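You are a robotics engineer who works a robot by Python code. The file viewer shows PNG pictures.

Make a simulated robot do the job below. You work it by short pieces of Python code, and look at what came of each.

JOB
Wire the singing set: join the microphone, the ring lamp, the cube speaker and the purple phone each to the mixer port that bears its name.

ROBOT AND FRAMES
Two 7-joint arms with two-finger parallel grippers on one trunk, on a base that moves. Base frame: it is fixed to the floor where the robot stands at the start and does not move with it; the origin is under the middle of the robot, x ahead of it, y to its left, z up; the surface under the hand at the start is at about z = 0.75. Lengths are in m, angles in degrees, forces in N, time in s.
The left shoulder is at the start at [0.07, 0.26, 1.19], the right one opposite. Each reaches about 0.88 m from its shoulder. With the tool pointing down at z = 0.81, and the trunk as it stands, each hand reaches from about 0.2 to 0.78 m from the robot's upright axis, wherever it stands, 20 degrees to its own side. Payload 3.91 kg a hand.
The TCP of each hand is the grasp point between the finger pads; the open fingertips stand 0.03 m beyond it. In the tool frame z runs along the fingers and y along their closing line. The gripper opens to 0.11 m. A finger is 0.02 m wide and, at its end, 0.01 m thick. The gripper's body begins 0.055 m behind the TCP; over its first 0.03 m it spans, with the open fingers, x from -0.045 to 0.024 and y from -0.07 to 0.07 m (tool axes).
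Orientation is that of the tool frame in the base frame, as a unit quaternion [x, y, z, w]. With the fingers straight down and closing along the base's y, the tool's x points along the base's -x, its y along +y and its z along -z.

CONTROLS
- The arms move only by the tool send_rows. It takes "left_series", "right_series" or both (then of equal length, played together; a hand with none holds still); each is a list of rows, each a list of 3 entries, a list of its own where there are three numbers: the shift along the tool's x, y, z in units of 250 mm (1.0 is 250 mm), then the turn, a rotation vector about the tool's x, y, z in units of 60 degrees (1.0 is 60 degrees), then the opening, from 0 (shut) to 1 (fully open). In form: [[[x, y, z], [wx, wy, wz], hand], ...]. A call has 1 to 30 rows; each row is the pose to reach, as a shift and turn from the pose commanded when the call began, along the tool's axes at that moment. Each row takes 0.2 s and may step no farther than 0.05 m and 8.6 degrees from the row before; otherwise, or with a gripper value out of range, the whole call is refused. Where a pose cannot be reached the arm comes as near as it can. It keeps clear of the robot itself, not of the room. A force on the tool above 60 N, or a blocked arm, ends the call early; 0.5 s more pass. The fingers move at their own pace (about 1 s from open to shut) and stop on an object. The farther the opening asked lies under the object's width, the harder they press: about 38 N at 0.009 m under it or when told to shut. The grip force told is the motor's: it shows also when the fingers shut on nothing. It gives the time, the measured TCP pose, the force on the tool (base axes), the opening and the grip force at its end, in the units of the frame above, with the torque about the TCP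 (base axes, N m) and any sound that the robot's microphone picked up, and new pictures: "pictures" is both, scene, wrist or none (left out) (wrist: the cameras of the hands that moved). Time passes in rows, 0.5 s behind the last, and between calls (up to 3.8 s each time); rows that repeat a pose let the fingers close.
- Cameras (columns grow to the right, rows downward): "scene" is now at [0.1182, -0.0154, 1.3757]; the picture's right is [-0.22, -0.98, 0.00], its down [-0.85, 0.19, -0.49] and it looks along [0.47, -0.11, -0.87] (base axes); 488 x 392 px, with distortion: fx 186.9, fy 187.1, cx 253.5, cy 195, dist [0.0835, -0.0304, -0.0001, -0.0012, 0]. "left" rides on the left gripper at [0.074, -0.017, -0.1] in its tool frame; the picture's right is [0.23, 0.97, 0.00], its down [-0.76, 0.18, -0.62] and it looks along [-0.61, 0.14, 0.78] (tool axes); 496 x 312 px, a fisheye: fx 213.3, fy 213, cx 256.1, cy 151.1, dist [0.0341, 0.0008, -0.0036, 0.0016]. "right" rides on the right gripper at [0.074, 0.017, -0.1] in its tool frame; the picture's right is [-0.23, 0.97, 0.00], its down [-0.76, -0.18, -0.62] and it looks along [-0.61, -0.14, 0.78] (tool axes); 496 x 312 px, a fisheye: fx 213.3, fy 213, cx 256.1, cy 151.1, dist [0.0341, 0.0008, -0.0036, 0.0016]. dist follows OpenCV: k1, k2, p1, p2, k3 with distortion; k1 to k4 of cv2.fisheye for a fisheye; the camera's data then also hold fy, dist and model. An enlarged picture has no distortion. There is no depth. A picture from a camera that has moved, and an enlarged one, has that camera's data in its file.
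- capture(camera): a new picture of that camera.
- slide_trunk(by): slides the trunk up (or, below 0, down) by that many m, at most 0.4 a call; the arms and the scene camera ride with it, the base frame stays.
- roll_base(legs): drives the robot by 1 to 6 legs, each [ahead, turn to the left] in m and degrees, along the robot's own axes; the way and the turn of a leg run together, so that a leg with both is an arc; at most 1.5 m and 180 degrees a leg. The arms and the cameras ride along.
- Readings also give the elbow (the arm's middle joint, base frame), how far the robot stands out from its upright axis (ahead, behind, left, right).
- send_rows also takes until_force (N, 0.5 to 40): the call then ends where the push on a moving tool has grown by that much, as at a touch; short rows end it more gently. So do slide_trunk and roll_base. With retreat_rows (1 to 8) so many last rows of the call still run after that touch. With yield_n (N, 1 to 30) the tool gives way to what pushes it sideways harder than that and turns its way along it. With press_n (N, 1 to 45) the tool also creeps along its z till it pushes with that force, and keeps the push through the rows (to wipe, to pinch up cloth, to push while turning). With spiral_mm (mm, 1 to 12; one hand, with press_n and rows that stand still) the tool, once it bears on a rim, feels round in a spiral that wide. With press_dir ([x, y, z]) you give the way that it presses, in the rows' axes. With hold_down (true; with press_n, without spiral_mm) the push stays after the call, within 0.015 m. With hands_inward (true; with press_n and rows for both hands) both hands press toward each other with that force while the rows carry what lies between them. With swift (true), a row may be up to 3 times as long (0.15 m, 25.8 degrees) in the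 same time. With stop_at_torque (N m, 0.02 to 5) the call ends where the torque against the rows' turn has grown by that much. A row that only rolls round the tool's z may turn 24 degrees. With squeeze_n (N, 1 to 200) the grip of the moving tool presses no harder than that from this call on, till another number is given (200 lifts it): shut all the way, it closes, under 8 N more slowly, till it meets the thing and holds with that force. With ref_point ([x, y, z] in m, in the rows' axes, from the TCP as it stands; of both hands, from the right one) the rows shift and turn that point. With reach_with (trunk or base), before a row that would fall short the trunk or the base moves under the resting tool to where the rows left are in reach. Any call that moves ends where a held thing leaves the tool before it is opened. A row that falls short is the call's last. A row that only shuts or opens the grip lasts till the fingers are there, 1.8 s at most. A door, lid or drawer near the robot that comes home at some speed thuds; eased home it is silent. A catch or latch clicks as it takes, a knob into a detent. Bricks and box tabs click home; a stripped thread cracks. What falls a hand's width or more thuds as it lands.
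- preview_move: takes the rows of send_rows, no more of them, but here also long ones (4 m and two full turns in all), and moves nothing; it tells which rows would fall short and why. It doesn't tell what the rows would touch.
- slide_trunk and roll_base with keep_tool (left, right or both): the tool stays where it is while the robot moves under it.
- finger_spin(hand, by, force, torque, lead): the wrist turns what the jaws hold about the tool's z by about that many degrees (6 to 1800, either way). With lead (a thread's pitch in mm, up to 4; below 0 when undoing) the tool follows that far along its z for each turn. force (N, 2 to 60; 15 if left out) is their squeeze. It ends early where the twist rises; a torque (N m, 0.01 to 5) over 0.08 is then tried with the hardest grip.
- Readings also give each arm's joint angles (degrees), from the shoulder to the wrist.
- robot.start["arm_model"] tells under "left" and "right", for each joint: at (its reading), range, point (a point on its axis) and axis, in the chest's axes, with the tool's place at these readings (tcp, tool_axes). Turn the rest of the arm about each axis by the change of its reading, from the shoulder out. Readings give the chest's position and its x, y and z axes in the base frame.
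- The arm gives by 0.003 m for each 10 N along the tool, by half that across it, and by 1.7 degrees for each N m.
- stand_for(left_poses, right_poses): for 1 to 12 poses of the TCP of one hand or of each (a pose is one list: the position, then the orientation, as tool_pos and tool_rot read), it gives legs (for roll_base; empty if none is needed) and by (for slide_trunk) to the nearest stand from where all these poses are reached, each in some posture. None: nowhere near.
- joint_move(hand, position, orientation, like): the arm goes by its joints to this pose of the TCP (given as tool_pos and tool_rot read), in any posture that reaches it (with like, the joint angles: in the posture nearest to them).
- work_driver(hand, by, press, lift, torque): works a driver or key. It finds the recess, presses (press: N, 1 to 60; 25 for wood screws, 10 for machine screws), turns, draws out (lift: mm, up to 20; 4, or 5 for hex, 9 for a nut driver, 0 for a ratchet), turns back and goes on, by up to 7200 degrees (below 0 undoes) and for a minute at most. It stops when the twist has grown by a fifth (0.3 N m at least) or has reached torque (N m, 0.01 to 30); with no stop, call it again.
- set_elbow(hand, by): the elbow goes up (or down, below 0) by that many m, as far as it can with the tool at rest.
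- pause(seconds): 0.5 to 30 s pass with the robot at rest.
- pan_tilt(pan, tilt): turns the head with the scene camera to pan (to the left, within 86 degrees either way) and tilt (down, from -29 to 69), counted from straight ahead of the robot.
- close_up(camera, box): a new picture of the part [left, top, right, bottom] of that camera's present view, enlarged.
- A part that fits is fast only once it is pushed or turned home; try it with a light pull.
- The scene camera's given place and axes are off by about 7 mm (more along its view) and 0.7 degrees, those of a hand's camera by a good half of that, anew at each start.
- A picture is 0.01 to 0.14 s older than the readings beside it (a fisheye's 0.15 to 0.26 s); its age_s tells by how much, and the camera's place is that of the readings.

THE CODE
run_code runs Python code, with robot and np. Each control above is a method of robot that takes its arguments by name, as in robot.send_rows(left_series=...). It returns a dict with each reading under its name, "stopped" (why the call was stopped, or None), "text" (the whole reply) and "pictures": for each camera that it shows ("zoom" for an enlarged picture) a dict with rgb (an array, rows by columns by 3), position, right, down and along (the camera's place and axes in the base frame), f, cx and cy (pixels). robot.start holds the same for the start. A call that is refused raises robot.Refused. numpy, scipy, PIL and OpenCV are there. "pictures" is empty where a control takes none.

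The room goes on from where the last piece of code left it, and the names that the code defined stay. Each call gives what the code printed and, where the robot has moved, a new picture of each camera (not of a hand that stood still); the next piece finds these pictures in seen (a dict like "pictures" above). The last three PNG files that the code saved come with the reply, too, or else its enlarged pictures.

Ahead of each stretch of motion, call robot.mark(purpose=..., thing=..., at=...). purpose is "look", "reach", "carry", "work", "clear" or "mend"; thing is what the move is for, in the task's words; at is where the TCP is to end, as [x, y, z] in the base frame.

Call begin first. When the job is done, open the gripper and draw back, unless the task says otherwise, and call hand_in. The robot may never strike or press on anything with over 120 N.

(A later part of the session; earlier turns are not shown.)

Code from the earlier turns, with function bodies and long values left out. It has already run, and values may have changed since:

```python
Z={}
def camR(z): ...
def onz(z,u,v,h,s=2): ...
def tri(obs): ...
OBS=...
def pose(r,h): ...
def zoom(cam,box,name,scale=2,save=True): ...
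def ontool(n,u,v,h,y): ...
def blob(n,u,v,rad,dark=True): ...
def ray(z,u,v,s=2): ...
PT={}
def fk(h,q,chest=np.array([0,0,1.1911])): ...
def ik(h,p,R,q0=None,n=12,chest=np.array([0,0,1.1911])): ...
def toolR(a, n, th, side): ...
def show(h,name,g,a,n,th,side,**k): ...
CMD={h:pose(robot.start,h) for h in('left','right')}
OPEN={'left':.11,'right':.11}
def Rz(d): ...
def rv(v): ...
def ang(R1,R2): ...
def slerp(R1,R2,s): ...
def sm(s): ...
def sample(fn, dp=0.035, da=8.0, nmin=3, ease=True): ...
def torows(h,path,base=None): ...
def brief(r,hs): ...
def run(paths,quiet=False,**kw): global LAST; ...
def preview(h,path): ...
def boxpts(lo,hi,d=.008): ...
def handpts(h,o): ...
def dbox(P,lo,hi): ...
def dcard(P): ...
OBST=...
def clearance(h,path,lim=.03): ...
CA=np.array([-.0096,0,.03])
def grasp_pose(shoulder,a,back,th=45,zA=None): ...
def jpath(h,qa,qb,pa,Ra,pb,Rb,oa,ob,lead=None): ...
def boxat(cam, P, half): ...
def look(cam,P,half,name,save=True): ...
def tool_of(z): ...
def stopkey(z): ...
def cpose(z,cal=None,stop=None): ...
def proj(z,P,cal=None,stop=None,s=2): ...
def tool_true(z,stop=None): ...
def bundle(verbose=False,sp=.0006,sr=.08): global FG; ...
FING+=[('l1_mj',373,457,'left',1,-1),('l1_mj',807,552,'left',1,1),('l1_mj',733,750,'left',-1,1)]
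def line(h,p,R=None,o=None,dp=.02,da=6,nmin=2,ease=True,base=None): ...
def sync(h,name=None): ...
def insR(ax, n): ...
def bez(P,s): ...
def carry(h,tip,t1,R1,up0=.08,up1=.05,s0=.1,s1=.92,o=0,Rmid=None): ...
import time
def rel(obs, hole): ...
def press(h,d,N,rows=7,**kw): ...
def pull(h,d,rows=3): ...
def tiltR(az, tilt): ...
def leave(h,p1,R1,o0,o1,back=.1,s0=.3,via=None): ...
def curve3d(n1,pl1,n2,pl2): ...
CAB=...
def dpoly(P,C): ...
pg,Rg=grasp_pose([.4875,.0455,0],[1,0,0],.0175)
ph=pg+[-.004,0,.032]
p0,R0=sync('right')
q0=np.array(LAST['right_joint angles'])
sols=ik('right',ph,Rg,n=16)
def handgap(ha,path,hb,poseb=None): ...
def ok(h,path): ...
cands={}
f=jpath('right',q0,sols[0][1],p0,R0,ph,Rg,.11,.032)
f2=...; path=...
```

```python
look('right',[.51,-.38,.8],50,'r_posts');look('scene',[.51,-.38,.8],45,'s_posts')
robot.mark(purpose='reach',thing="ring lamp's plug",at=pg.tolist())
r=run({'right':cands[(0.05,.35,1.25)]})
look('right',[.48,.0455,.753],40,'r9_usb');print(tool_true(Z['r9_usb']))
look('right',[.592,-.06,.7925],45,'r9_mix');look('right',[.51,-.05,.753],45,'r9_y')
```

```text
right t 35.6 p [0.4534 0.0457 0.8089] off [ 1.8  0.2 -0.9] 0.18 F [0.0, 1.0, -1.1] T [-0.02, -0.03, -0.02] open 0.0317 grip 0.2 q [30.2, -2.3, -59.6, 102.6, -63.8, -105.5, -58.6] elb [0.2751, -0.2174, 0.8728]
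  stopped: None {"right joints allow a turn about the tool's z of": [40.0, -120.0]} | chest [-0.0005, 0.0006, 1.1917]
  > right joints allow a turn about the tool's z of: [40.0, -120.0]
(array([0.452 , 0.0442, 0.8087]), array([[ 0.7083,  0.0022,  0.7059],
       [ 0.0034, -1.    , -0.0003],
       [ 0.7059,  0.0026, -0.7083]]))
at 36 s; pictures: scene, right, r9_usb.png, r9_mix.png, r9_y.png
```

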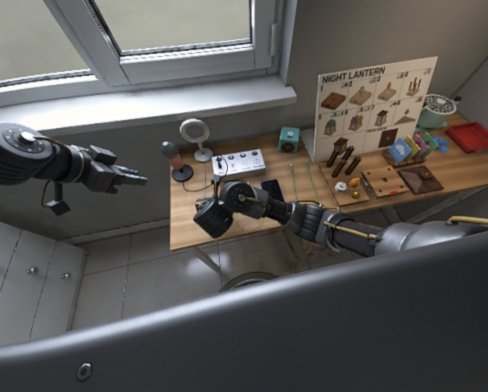

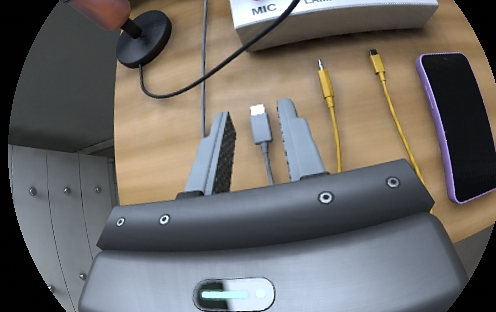

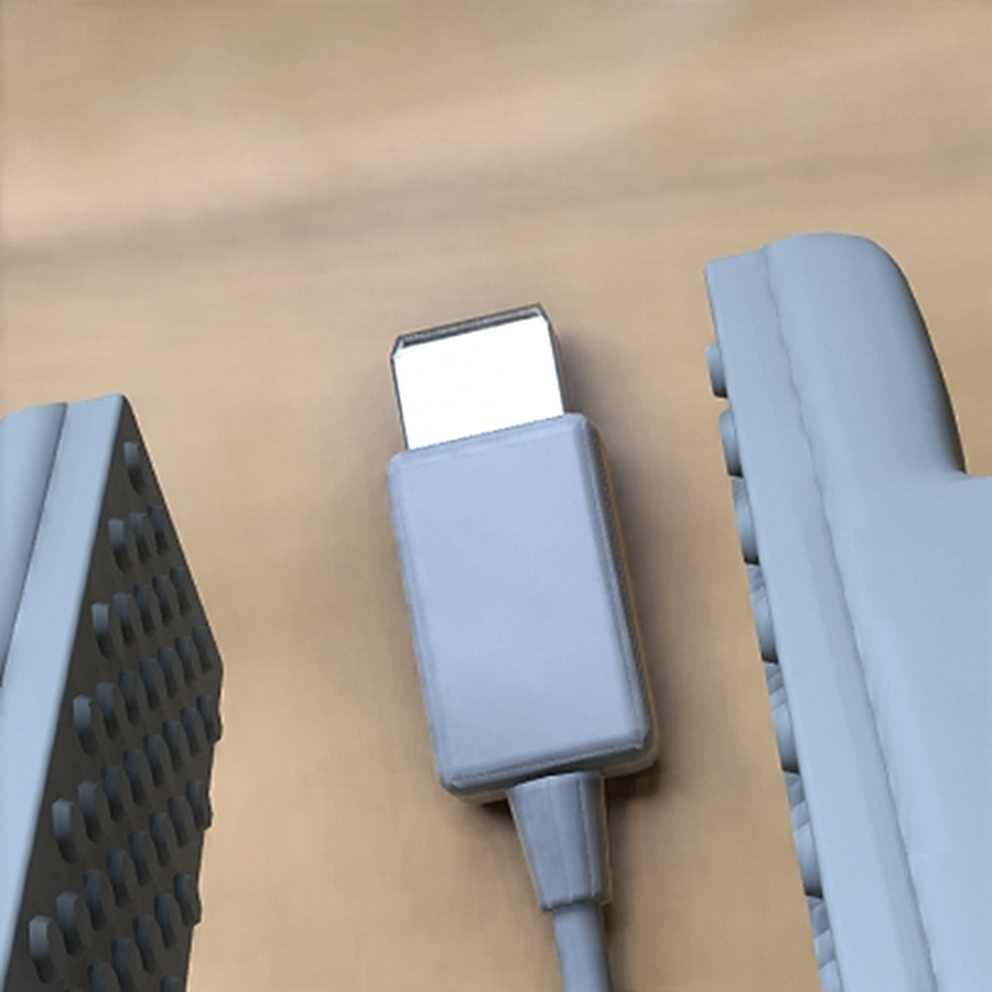

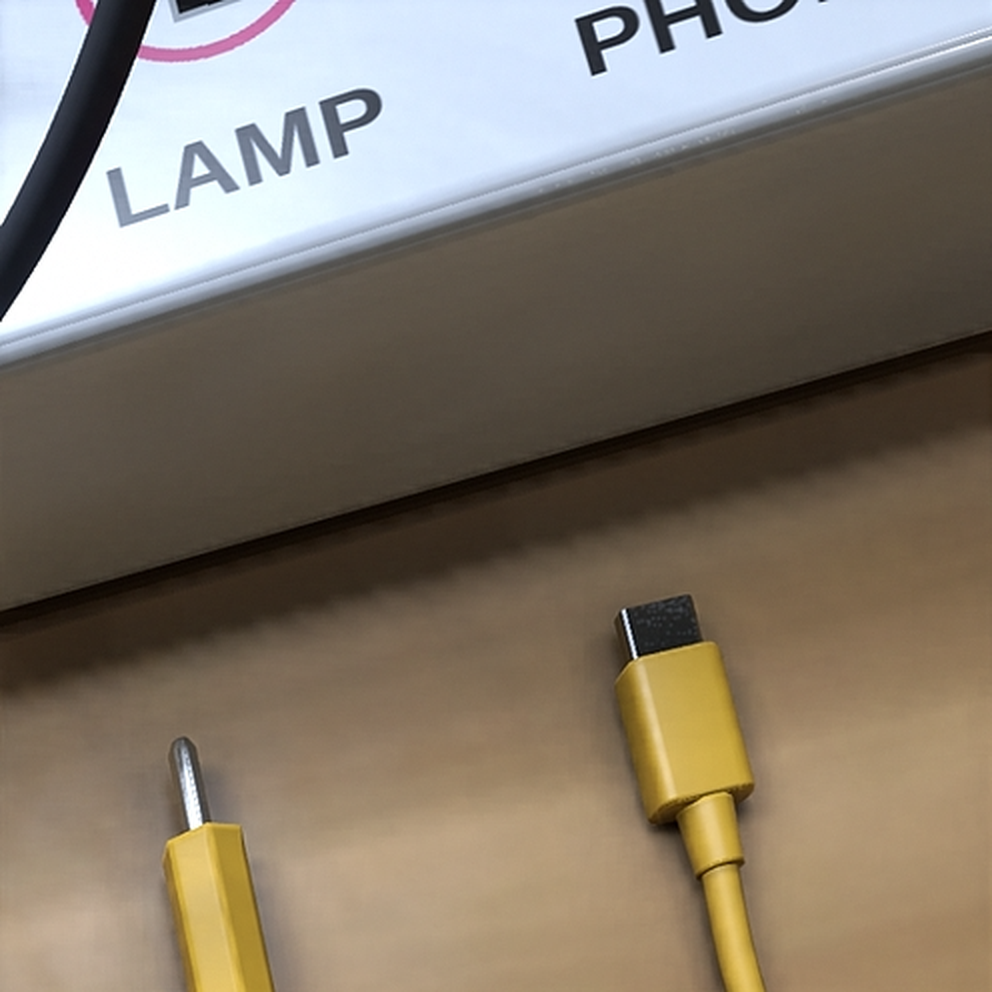

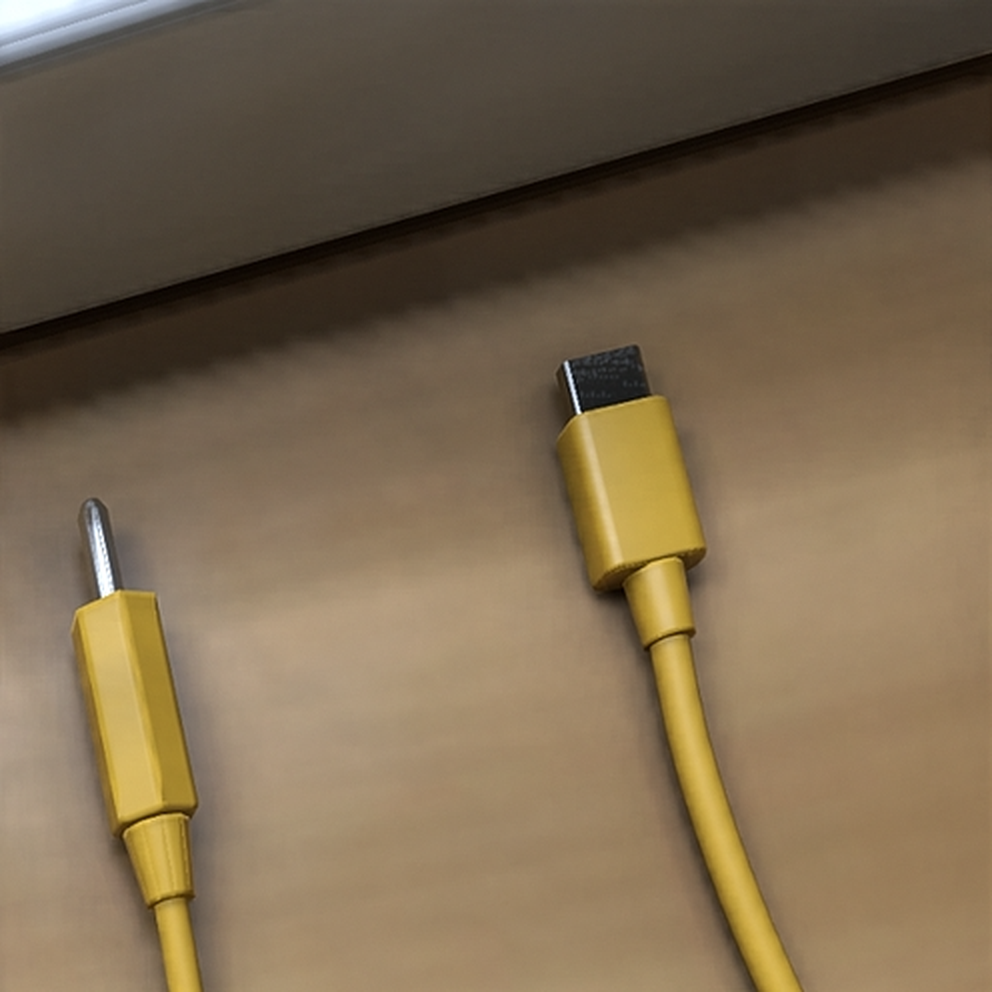

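```python
OBS['ua_tip'].append(('r9_usb',470,324));OBS['ua_back'].append(('r9_usb',577,896))
OBS['yj_tip'].append(('r9_y',93,502));OBS['yj_back'].append(('r9_y',171,895));OBS['yc_tip'].append(('r9_y',598,357));OBS['yc_back'].append(('r9_y',669,636))
FING+=[('r9_usb',123,394,'right',1,-1),('r9_usb',223,668,'right',-1,-1),('r9_usb',707,264,'right',1,1)]
OBS['mic'].append(('l3',514.5,330.5))
t0=time.time();bundle(True);print(time.time()-t0)
z=Z['r9_usb'];print([onz(z,u,v,.757) for u,v in((392,458),(588,415),(645,745),(445,785))]);print(tool_true(z))
```

```text
mic s_mixer [0.12 0.03]; mic l_mixer [0.05 0.17]; mic r_mixer [ 0.15 -0.04]; mic s_lamp [ 0.09 -0.15]; mic l1_mix [-0.01  0.14]; mic l3 [ 0.02 -0.01]; -> [0.5907 0.019  0.7931]
lamp l_port [ 0.02 -0.24]; lamp s_mixer [-0.04 -0.04]; lamp r_mixer [-0.17  0.03]; lamp l_mixer [0.19 0.28]; lamp l1_mix [ 0.12 -0.2 ]; -> [ 0.5907 -0.0291  0.7931]
phone s_mixer [0.02 0.05]; phone l_mixer [0.08 0.16]; phone r_mixer [ 0.08 -0.03]; phone l_port [-0.12 -0.06]; phone l1_mix [0.1  0.02]; phone l1_plugs [-0.14 -0.1 ]; -> [ 0.5908 -0.0771  0.793 ]
spk s_mixer [-0.01  0.11]; spk l_mixer [0.07 0.12]; spk r_mixer [-0.03  0.04]; spk l1_mix [0.13 0.09]; -> [ 0.5908 -0.1253  0.7929]
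in s_spk [-0.05 -0.03]; in r_spk [-0.05 -0.03]; -> [ 0.6725 -0.282   0.8281]
yj_tip s_mixer [-0.36 -0.07]; yj_tip l_mixer [ 0.42 -0.16]; yj_tip r_mixer [-0.05 -0.17]; yj_tip l1_plugs [-0.12  0.06]; yj_tip r9_y [ 0.19 -0.12]; -> [ 0.5282 -0.0192  0.7542]
yj_back s_mixer [ 0.08 -0.26]; yj_back l_mixer [-0.03 -0.08]; yj_back r_mixer [0.3  0.37]; yj_back l1_plugs [-0.11  0.24]; yj_back r9_y [ 0.03 -0.01]; -> [ 0.4806 -0.0178  0.7544]
yc_tip s_mixer [-0.45 -0.28]; yc_tip l_mixer [-0.04 -0.03]; yc_tip r_mixer [-0.17  0.44]; yc_tip l1_plugs [ 0.12 -0.03]; yc_tip r9_y [0.04 0.21]; -> [ 0.5316 -0.0757  0.7516]
yc_back s_mixer [-0.23 -0.28]; yc_back l_mixer [0.07 0.43]; yc_back r_mixer [-0.13  0.57]; yc_back l1_plugs [0.28 0.1 ]; yc_back r9_y [-0.03  0.34]; -> [ 0.4977 -0.0746  0.7524]
ua_tip s_mixer [0.09 0.6 ]; ua_tip l_mixer [-0.08 -0.68]; ua_tip r_mixer [ 0.1  -0.59]; ua_tip l1_plugs [-0.28 -0.  ]; ua_tip r9_usb [ 0.05 -0.52]; -> [0.4957 0.0451 0.7531]
ua_back s_left [ 0.   -0.26]; ua_back l_mixer [-0.24 -0.17]; ua_back r_mixer [-0.81  0.  ]; ua_back l1_plugs [0.1  0.45]; ua_back r9_usb [-0.39 -0.08]; -> [0.4526 0.0451 0.754 ]
mj_tip s_left [0.07 0.53]; mj_tip r_mixer [ 0.13 -0.16]; mj_tip l_mj [-0.16  0.23]; mj_tip l1_mj [-0.01 -0.01]; -> [0.5069 0.1423 0.7557]
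g1_tip s_right [-0.42  0.23]; g1_tip l_mixer [-0.22  0.11]; g1_tip r_spk [-0.25  0.1 ]; -> [ 0.5774 -0.2685  0.7528]
g1_back s_right [-0.12 -0.05]; g1_back r_spk [-0.12 -0.04]; -> [ 0.5296 -0.2609  0.7532]
g2_tip s_right [-0.15 -0.04]; g2_tip r_spk [-0.16 -0.04]; -> [ 0.5814 -0.3349  0.7545]
g2_back s_right [-0.01 -0.  ]; g2_back r_spk [-0.01 -0.  ]; -> [ 0.5342 -0.3278  0.7538]
ph_cam s_right [-0.03 -0.31]; ph_cam l_mixer [-0.11 -0.16]; ph_cam r_spk [ 0.   -0.05]; ph_cam l1_plugs [-0.09 -0.01]; -> [ 0.5099 -0.1552  0.7597]
card_c s_spk [0.49 0.1 ]; card_c r_spk [0.52 0.07]; -> [ 0.5637 -0.3601  0.7508]
mj_back s_left [-0.07  0.2 ]; mj_back l_mj [-0.11  0.25]; mj_back r_lamp [ 0.19 -0.18]; mj_back l1_mj [0.   0.15]; -> [0.4425 0.1422 0.7566]
fing r_f1 [0.13 0.02]
fing r_f1 [-0.04  0.  ]
fing r_f2 [0.02 0.21]
fing r_f2 [ 0.19 -0.15]
fing s_f [-0.06  0.14]
fing s_f [ 0.12 -0.17]
fing l_f1 [ 0.09 -0.06]
fing l_f2 [-0.23  0.05]
fing l_f2 [-0.02  0.02]
fing s_f2 [-0.67  0.04]
fing s_f2 [-0.65 -0.35]
fing l1_mj [ 0.13 -0.15]
fing l1_mj [ 0.02 -0.25]
fing l1_mj [-0.04  0.38]
fing r9_usb [0.03 0.03]
fing r9_usb [-0.1  0. ]
fing r9_usb [-0.05  0.02]
scene [-1.0963 -4.595   7.3013] [ 0.2054 -0.6593 -0.2202]
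left [-1.7125 -1.9821 -8.1556] [-0.0356  0.2959 -0.3242]
right [0.5594 1.8227 1.0809] [ 0.2185 -0.0842  0.4378]
finger [0.0097 0.0011 0.0305] cost 31.55721830266036
('left', np.float64(0.4219), np.float64(0.1584), np.float64(0.9378)) [-0.58  0.18  0.64] [-0.06  0.01  0.04]
('left', np.float64(0.4443), np.float64(0.1838), np.float64(1.1542)) [ 0.13 -0.09 -0.1 ] [-0.02 -0.01 -0.02]
('left', np.float64(0.4479), np.float64(0.0406), np.float64(0.8811)) [-0.08  0.42 -0.24] [0.01 0.01 0.02]
('right', np.float64(0.4337), np.float64(0.0273), np.float64(0.9317)) [0.73 0.29 0.08] [ 0.04 -0.03 -0.06]
('right', np.float64(0.4701), np.float64(-0.2413), np.float64(1.1916)) [-0.22 -0.5  -0.03] [-0.04  0.02  0.03]
('scene', np.float64(0.1182), np.float64(-0.0154), np.float64(1.3757)) [ 0.07 -0.   -0.  ] [ 0.01 -0.01  0.01]
2.6724376678466797
[array([0.4854, 0.052 , 0.757 ]), array([0.4855, 0.0378, 0.757 ]), array([0.4616, 0.038 , 0.757 ]), array([0.4615, 0.0523, 0.757 ])]
(array([0.4528, 0.0446, 0.8088]), array([[ 0.7079,  0.0011,  0.7063],
       [ 0.0021, -1.    , -0.0005],
       [ 0.7063,  0.0019, -0.7079]]))
at 36 s; pictures: none, as the robot has not moved
```

```python
TZ=.7497
sync('right','r9_usb')
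pg,Rg=grasp_pose([.4857,.045,0],[1,0,0],.0172,zA=TZ+.0005)
r=run({'right':line('right',pg,Rg,dp=.007)},until_force=3)
p,R=sync('right');print(p,pg,ang(R,Rg),'corner',p+R@CA)
look('right',[.48,.0455,.753],40,'r10');z=Z['r10']
print(proj(z,np.array([[.4854,.052,.757],[.4855,.0378,.757],[.4616,.038,.757]])))
look('left',[.47,.0455,.755],22,'l10')
```

```text
right t 37.4 p [0.4538 0.0447 0.7799] off [-0.3 -0.3  1.7] 0.03 F [0.6, -0.1, 0.2] T [0.03, -0.02, 0.01] open 0.0317 grip 0.0 q [35.3, -0.2, -69.0, 97.9, -63.8, -100.2, -47.9] elb [0.2977, -0.2313, 0.8889]
  stopped: None {"right joints allow a turn about the tool's z of": [300.0, -130.0]} | chest [-0.0004, 0.0004, 1.1917]
  > right joints allow a turn about the tool's z of: [300.0, -130.0]
[0.4539 0.0443 0.7793] [0.4541 0.045  0.7782] 0.16094127394245372 corner [0.4684 0.0443 0.7514]
[[366.2412 436.2711]
 [595.7883 383.4659]
 [662.5026 772.5937]]
at 37 s; pictures: scene, right, r10.png, l10.png
```

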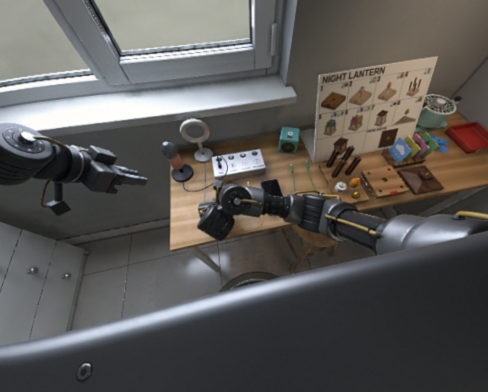

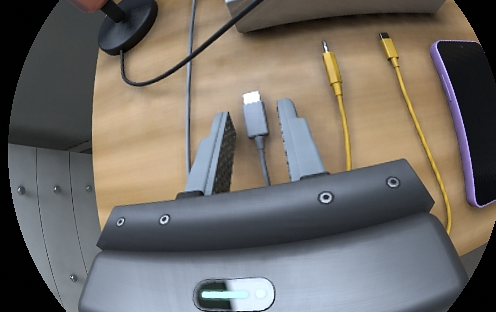

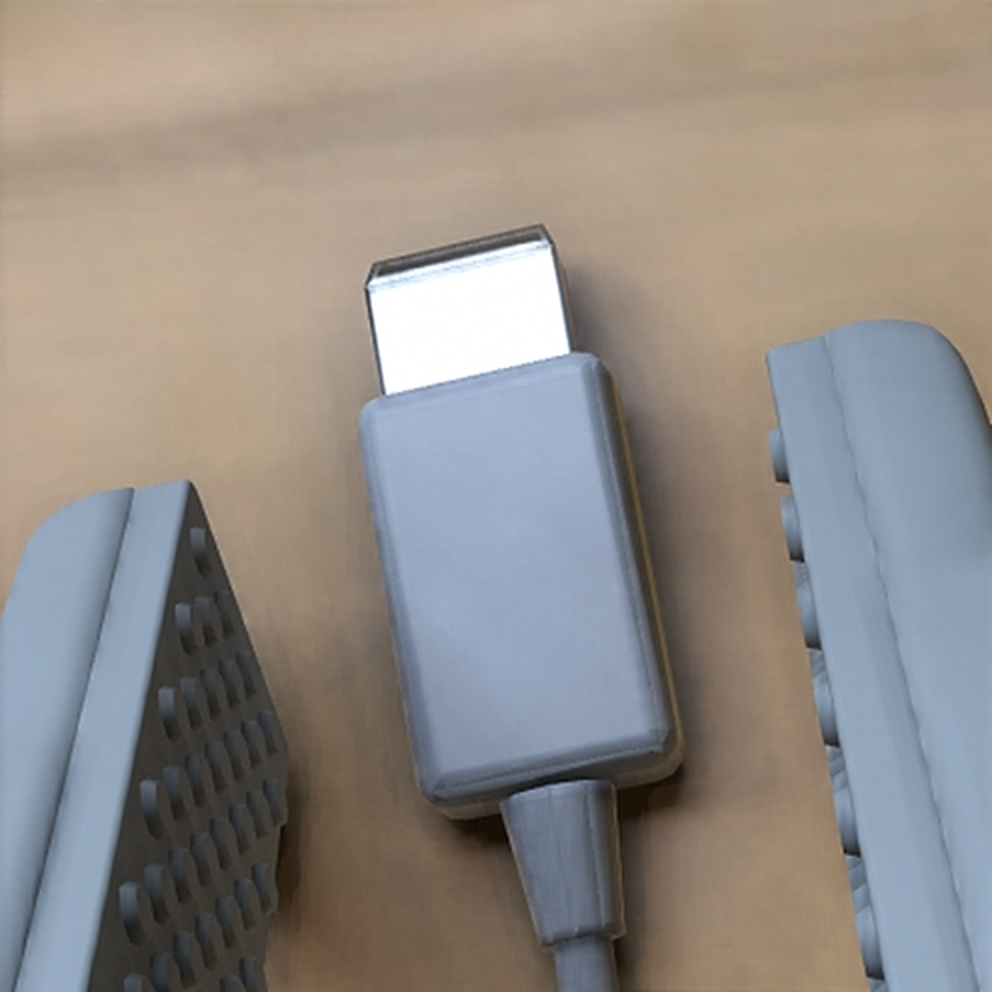

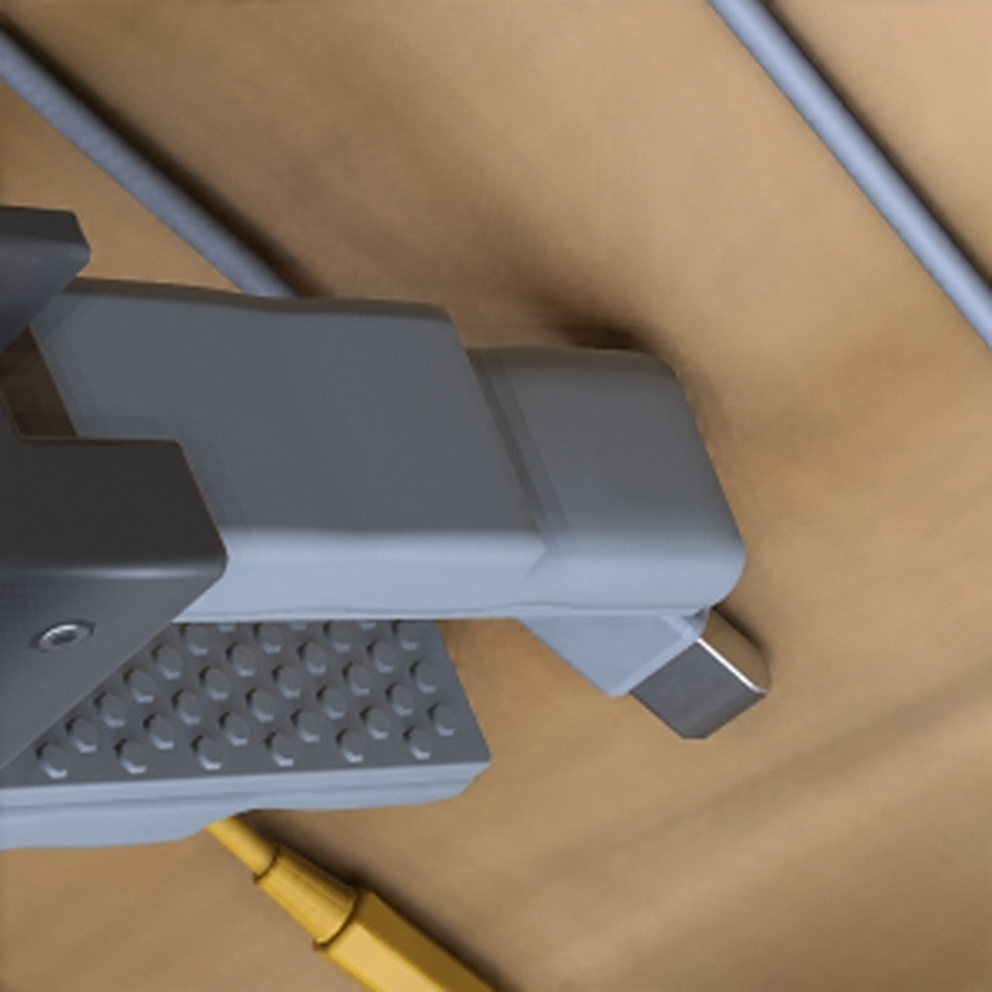

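```python
p,R=CMD['right']
r=run({'right':[(p+np.array([.0015*min(1,(i+1)/2),0.0003,-.0008*(i+1)]),R,.032) for i in range(5)]},until_force=2)
q,R=sync('right');print((q-p)*1000,'corner',q+R@CA)
```

```text
right t 38.6 p [0.4544 0.0467 0.7779] off [0. 0. 0.] 0.0 F [-0.2, 1.0, 1.2] T [0.02, 0.03, 0.0] open 0.0317 grip 0.1 q [35.6, -0.4, -69.2, 97.6, -63.7, -100.0, -47.7] elb [0.2987, -0.2284, 0.8887]
  stopped: stopped in row 3 (right hand): the force on the tool changed by as much as was asked; the commanded pose now lies on the row's line, as far along as the tool got {"right joints allow a turn about the tool's z of": [300.0, -130.0], 'stopped in row 3 (right hand)': "the force on the tool changed by as much as was asked; the commanded pose now lies on the row's line, as far along as the tool got"} | chest [-0.0005, 0.0003, 1.1917]
  > right joints allow a turn about the tool's z of: [300.0, -130.0]
[ 0.7359  1.9196 -1.2071] corner [0.4692 0.0463 0.7502]
at 39 s; pictures: scene
```

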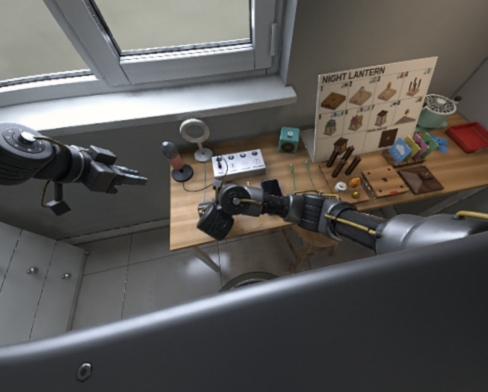

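```python
TZ=.75
p,R=CMD['right'];r=run({'right':[(p+[0,0,.0003],R,0)]})
look('right',[.48,.0455,.753],40,'r11');look('left',[.48,.0455,.755],22,'l11');print(tool_true(Z['r11']))
```

```text
right t 39.1 p [0.4544 0.047  0.7779] off [-0.3  0.7 -0.5] 0.09 F [0.2, 0.1, 0.1] T [0.0, -0.03, 0.0] open 0.0148 grip 37.5 q [35.6, -0.4, -69.3, 97.5, -63.7, -100.1, -47.7] elb [0.3, -0.2265, 0.8917]
  stopped: None {"right joints allow a turn about the tool's z of": [300.0, -130.0]} | chest [-0.0005, 0.0003, 1.1917]
  > right joints allow a turn about the tool's z of: [300.0, -130.0]
(array([0.4546, 0.0465, 0.7781]), array([[ 0.7054,  0.0001,  0.7088],
       [ 0.0005, -1.    , -0.0003],
       [ 0.7088,  0.0006, -0.7054]]))
at 39 s; pictures: scene, right, r11.png, l11.png
```

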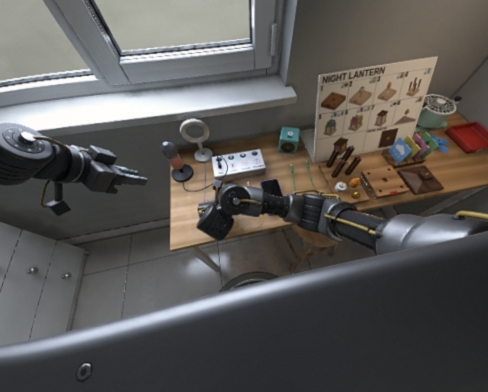

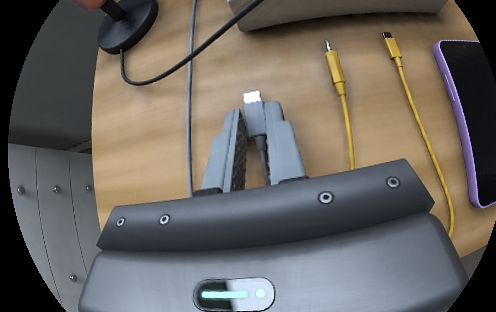

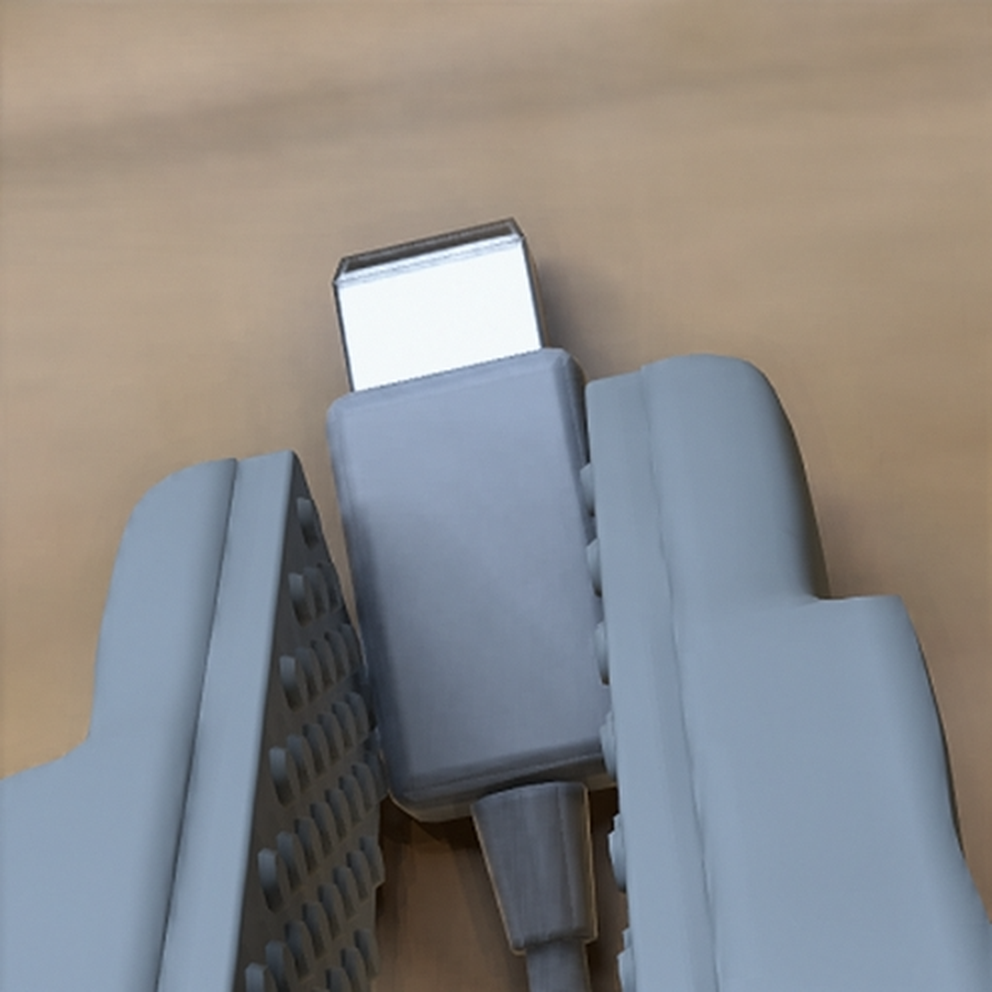

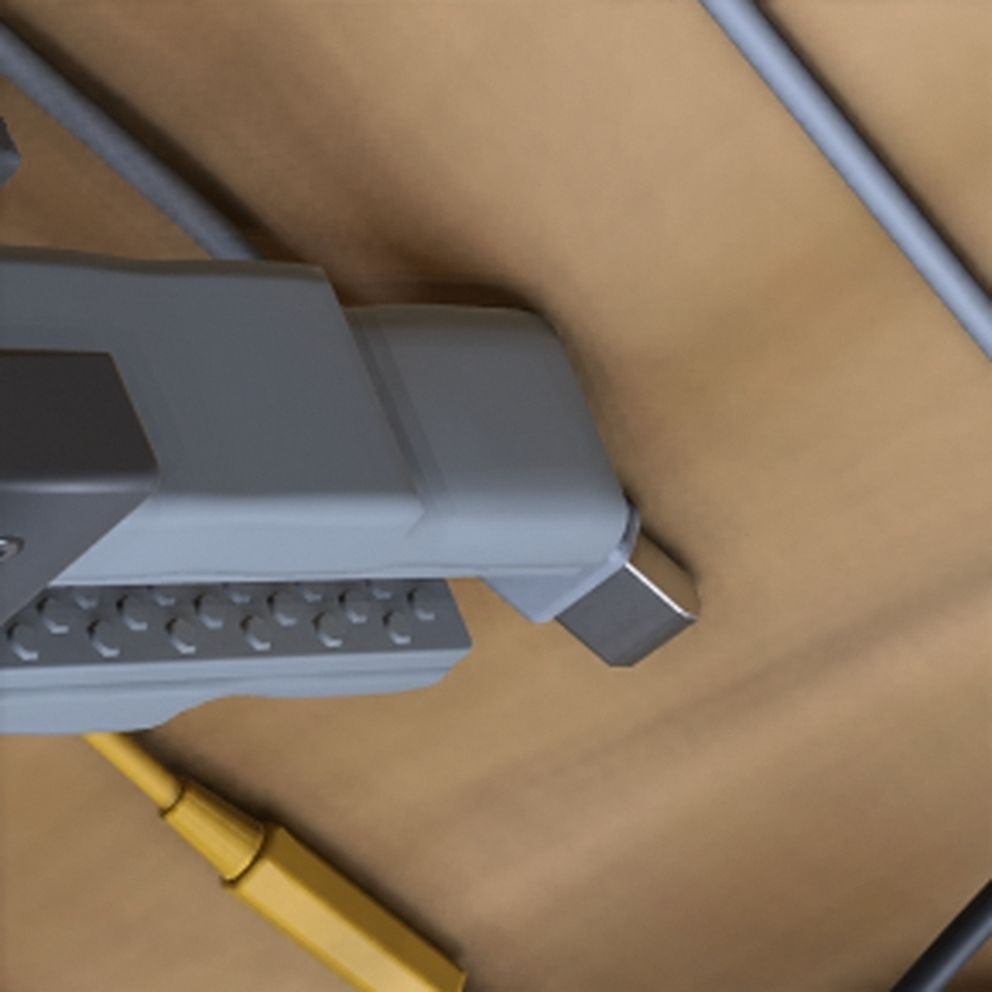

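```python
z=Z['r11'];p0,R0=tool_true(z);CMD['right']=(p0,R0)
a1,a2=onz(z,343,260,.7553),onz(z,513,219,.7553);print(a1,a2,onz(z,553,945,.7545))
tw=(a1+a2)/2;tw[2]=.754;tip=R0.T@(tw-p0);ax=R0.T@np.array([1.,0,0]);print(tip,ax)
def carryb(h,tip,ctrl,R1,s0=.1,s1=.92,o=0,Rmid=None):
    p0,R0=CMD[h];t0=p0+R0@tip
    def f(s):
        u=np.clip((s-s0)/(s1-s0),0,1);u=.5*u+.5*sm(u)
        R=slerp(R0,R1,u) if Rmid is None else slerp(slerp(R0,Rmid,u),slerp(Rmid,R1,u),u)
        return bez([t0]+ctrl,s)-R@tip,R,o
    return sample(f,dp=.022,da=7.5)
mx=PT['spk']-PT['mic'];print('mixer yaw',np.degrees(np.arctan2(mx[0],-mx[1])))
Ri=insR(ax,[0,-1]);t1=PT['lamp']+[0,0,.006]
path=carryb('right',tip,[tw+[-.02,0,.07],np.array([.47,-.08,.85]),np.array([.585,-.06,.86]),t1+[0,0,.03],t1],Ri)
for p,R,o in path[::2]: print(p+R@tip,R[:,2],round(dpoly((p+R@tip-np.outer([0,.02,.04,.06],R@ax)),CAB[0]).min(),3))
clearance('right',[(p,R,.015) for p,R,o in path[1:]+[(path[-1][0]-[0,0,.018],Ri,0)]],.04);print(len(path),ok('right',path+[(path[-1][0]-[0,0,.02],Ri,0)]));handgap('right',path,'left')
```

```text
[0.4971 0.0517 0.7553] [0.4972 0.0411 0.7553] [0.4534 0.0464 0.7545]
[0.0129 0.0001 0.0472] [0.7054 0.0001 0.7088]
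mixer yaw 0.0362846518479657
[0.4947 0.0457 0.7624] [ 0.7088 -0.0003 -0.7054] 0.043
[0.488  0.028  0.7955] [ 0.6834  0.0004 -0.73  ] 0.036
[ 0.4922 -0.0002  0.8194] [ 0.5721  0.0219 -0.8199] 0.032
[ 0.5038 -0.0209  0.832 ] [ 0.4498  0.0741 -0.89  ] 0.031
[ 0.519  -0.0346  0.8389] [ 0.329   0.1532 -0.9318] 0.032
[ 0.5358 -0.0423  0.8417] [ 0.2178  0.2538 -0.9424] 0.028
[ 0.5529 -0.045   0.8409] [ 0.1238  0.3692 -0.921 ] 0.027
[ 0.569  -0.0432  0.8363] [ 0.0534  0.4916 -0.8692] 0.028
[ 0.5826 -0.0376  0.8267] [ 0.0114  0.6125 -0.7904] 0.033
[ 0.5903 -0.0301  0.8078] [ 0.0001  0.7054 -0.7088] 0.035
clearance {('fing', 'table'): (0.0246, 0), ('fing', 'miccable'): (0.0131, 10), ('fing', 'knobs'): (0.0126, 19), ('fing', 'mixer'): (0.0041, 19), ('fing', 'micplug'): (0.0373, 19)}
20 right hand would fall short: row 10, 11, 12, 13, 14, 15, 16, 17, 18, 19, 20, 21 (row 10: joint 6 at its end (1 is at the shoulder); short by 0.013 m and 7.0 degrees; another posture of the arm reaches the last pose; with reach_with the robot looks for a place from which the rows are in reach)
hand gap 0.12 2
at 39 s; pictures: scene
```

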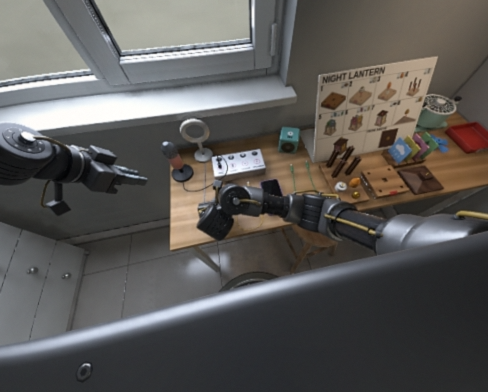

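```python
def carryc(h,tip,ctrl,R1,bulge,s0=.08,s1=.93,o=0):
    p0,R0=CMD[h];t0=p0+R0@tip
    def f(s):
        u=np.clip((s-s0)/(s1-s0),0,1);u=.5*u+.5*sm(u)
        R=rv(np.radians(bulge)*4*u*(1-u))@slerp(R0,R1,u)
        return bez([t0]+ctrl,s)-R@tip,R,o
    return sample(f,dp=.022,da=7.5)
cands={}
for zt in(.86,.84):
  ctrl=[tw+[-.02,0,.06],np.array([.47,-.08,zt-.015]),np.array([.585,-.06,zt]),t1+[0,0,.03],t1]
  for b in((0,0,0),(15,0,0),(0,-15,0),(15,-15,0),(25,0,0),(0,-25,0),(22,-22,0)):
    path=carryc('right',tip,ctrl,Ri,np.array(b));cands[(zt,b)]=path
    print(zt,b,len(path),ok('right',path+[(path[-1][0]-[0,0,.02],Ri,0)])[:150])
```

```text
0.86 (0, 0, 0) 20 right hand would fall short: row 10, 11, 12, 13, 14, 15, 16, 17, 18, 19, 20, 21 (row 10: joint 6 at its end (1 is at the shoulder); short by 0.012 m a
0.86 (15, 0, 0) 20 right hand would fall short: row 12, 13, 14, 15, 16, 17, 18, 19, 20, 21 (row 12: the arm would meet the robot's body; short by 0.016 m and 9.0 degrees
0.86 (0, -15, 0) 21 right hand would fall short: row 15, 16, 17, 18, 19, 20, 21, 22 (row 15: the arm would meet the robot's body; short by 0.008 m and 6.0 degrees; anothe
0.86 (15, -15, 0) 21 right hand would fall short: row 14, 15, 16, 17, 18, 19, 20, 21, 22 (row 14: the arm would meet the robot's body; short by 0.009 m and 5.0 degrees; an
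0.86 (25, 0, 0) 21 right hand would fall short: row 12, 13, 14, 15, 16, 17, 18, 19, 20, 21, 22 (row 12: the arm would meet the robot's body; short by 0.011 m and 6.0 deg
0.86 (0, -25, 0) 21 right hand would fall short: row 16, 17, 18, 19, 20, 21, 22 (row 16: the arm would meet the robot's body; short by 0.009 m and 7.0 degrees; another po
0.86 (22, -22, 0) 22 every row is in reach
0.84 (0, 0, 0) 20 right hand would fall short: row 11, 12, 13, 14, 15, 16, 17, 18, 19, 20, 21 (row 11: the arm would meet the robot's body; short by 0.012 m and 7.0 deg
0.84 (15, 0, 0) 20 right hand would fall short: row 12, 13, 14, 15, 16, 17, 18, 19, 20, 21 (row 12: the arm would meet the robot's body; short by 0.011 m and 6.0 degrees
0.84 (0, -15, 0) 20 right hand would fall short: row 15, 16, 17, 18, 19, 20, 21 (row 15: the arm would meet the robot's body; short by 0.012 m and 9.0 degrees; another po
0.84 (15, -15, 0) 21 right hand would fall short: row 14, 15, 16, 17, 18, 19, 20, 21, 22 (row 14: the arm would meet the robot's body; short by 0.007 m and 4.0 degrees; an
0.84 (25, 0, 0) 21 right hand would fall short: row 12, 13, 14, 15, 16, 17, 18, 19, 20, 21, 22 (row 12: the arm would meet the robot's body; short by 0.006 m and 3.0 deg
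0.84 (0, -25, 0) 21 right hand would fall short: row 16, 17, 18, 19, 20, 21, 22 (row 16: the arm would meet the robot's body; short by 0.007 m and 5.0 degrees; another po
0.84 (22, -22, 0) 22 every row is in reach
at 39 s; pictures: scene
```

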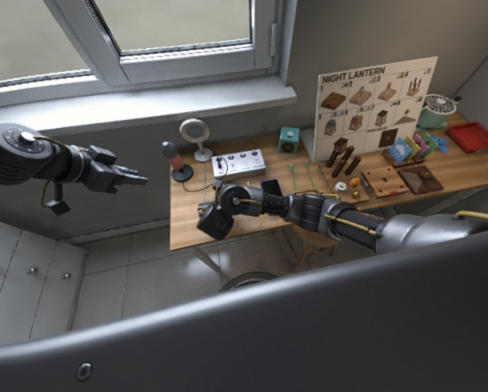

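```python
ctrl=[tw+[-.02,0,.06],np.array([.47,-.08,.835]),np.array([.585,-.06,.85]),t1+[0,0,.03],t1]
for b in((22,-22,0),(26,-26,0),(20,-28,0),(28,-20,0)):
    path=carryc('right',tip,ctrl,Ri,np.array(b));cands[b]=path
    print(b,len(path),ok('right',path+[(path[-1][0]-[0,0,.02],Ri,0)])[:150])
    clearance('right',[(p,R,.015) for p,R,o in path[2:]],.035)
    print('plug-cable',min(dpoly((p+R@tip-np.outer([0,.02,.04,.06],R@ax)),CAB[0]).min() for p,R,o in path),'plug-mixer',min(OBST['mixer']((p+R@tip)[None])[0] for p,R,o in path[:-3]))
```

```text
(22, -22, 0) 22 every row is in reach
clearance {('fing', 'table'): (0.0341, 0), ('fing', 'miccable'): (0.0233, 9), ('fing', 'knobs'): (0.0153, 19), ('fing', 'mixer'): (0.0221, 19)}
plug-cable 0.03314186789427959 plug-mixer 0.029262422880177108
(26, -26, 0) 23 every row is in reach
clearance {('fing', 'table'): (0.0327, 0), ('fing', 'miccable'): (0.026, 9), ('fing', 'knobs'): (0.0153, 20), ('fing', 'mixer'): (0.0221, 20)}
plug-cable 0.0333283602303019 plug-mixer 0.028475203097659607
(20, -28, 0) 23 every row is in reach
clearance {('fing', 'table'): (0.0334, 0), ('fing', 'miccable'): (0.0227, 9), ('fing', 'knobs'): (0.0153, 20), ('fing', 'mixer'): (0.0221, 20)}
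plug-cable 0.03314439574772711 plug-mixer 0.02806438862064875
(28, -20, 0) 23 every row is in reach
clearance {('fing', 'table'): (0.0325, 0), ('fing', 'miccable'): (0.0264, 10), ('fing', 'knobs'): (0.0153, 20), ('fing', 'mixer'): (0.0221, 20)}
plug-cable 0.03312882838749362 plug-mixer 0.029172429540917033
at 39 s; pictures: scene
```

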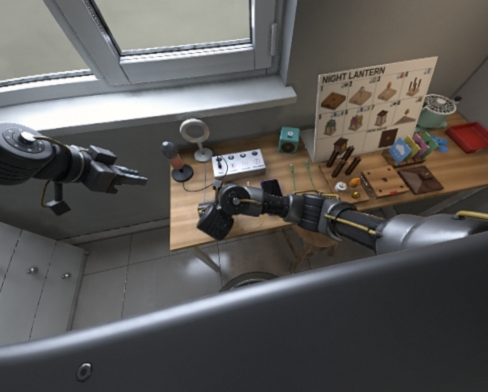

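```python
robot.mark(purpose='carry',thing="ring lamp's plug to the LAMP port",at=(PT['lamp']-[0,0,.012]-Ri@tip).tolist())
r=run({'right':cands[(26,-26,0)]})
look('right',PT['lamp']+[0,0,.012],45,'r12');print(tool_true(Z['r12']),CMD['right'])
look('left',PT['lamp']+[0,0,.01],22,'l12')
look('scene',PT['lamp']+[0,0,.01],32,'s12')
```

```text
right t 45.4 p [ 0.591  -0.0538  0.8427] off [ 0.1 -0.6  1.1] 0.26 F [0.1, -0.1, -0.3] T [-0.01, 0.04, -0.02] open 0.0148 grip 38.4 q [77.5, 25.0, -99.3, 77.5, -36.8, 19.3, 56.1] elb [0.418, -0.392, 1.1102]
  stopped: None {"right joints allow a turn about the tool's z of": [140.0, -250.0]} | chest [0.0007, -0.0011, 1.1903]
  > right joints allow a turn about the tool's z of: [140.0, -250.0]
(array([ 0.592 , -0.0533,  0.8417]), array([[ 0.0021, -1.    , -0.0003],
       [-0.7059, -0.0016,  0.7083],
       [-0.7083, -0.0013, -0.7059]])) (array([ 0.5909, -0.0532,  0.8416]), array([[ 0.0001, -1.    ,  0.0001],
       [-0.7088,  0.    ,  0.7054],
       [-0.7054, -0.0001, -0.7088]]))
at 45 s; pictures: scene, right, r12.png, l12.png, s12.png
```

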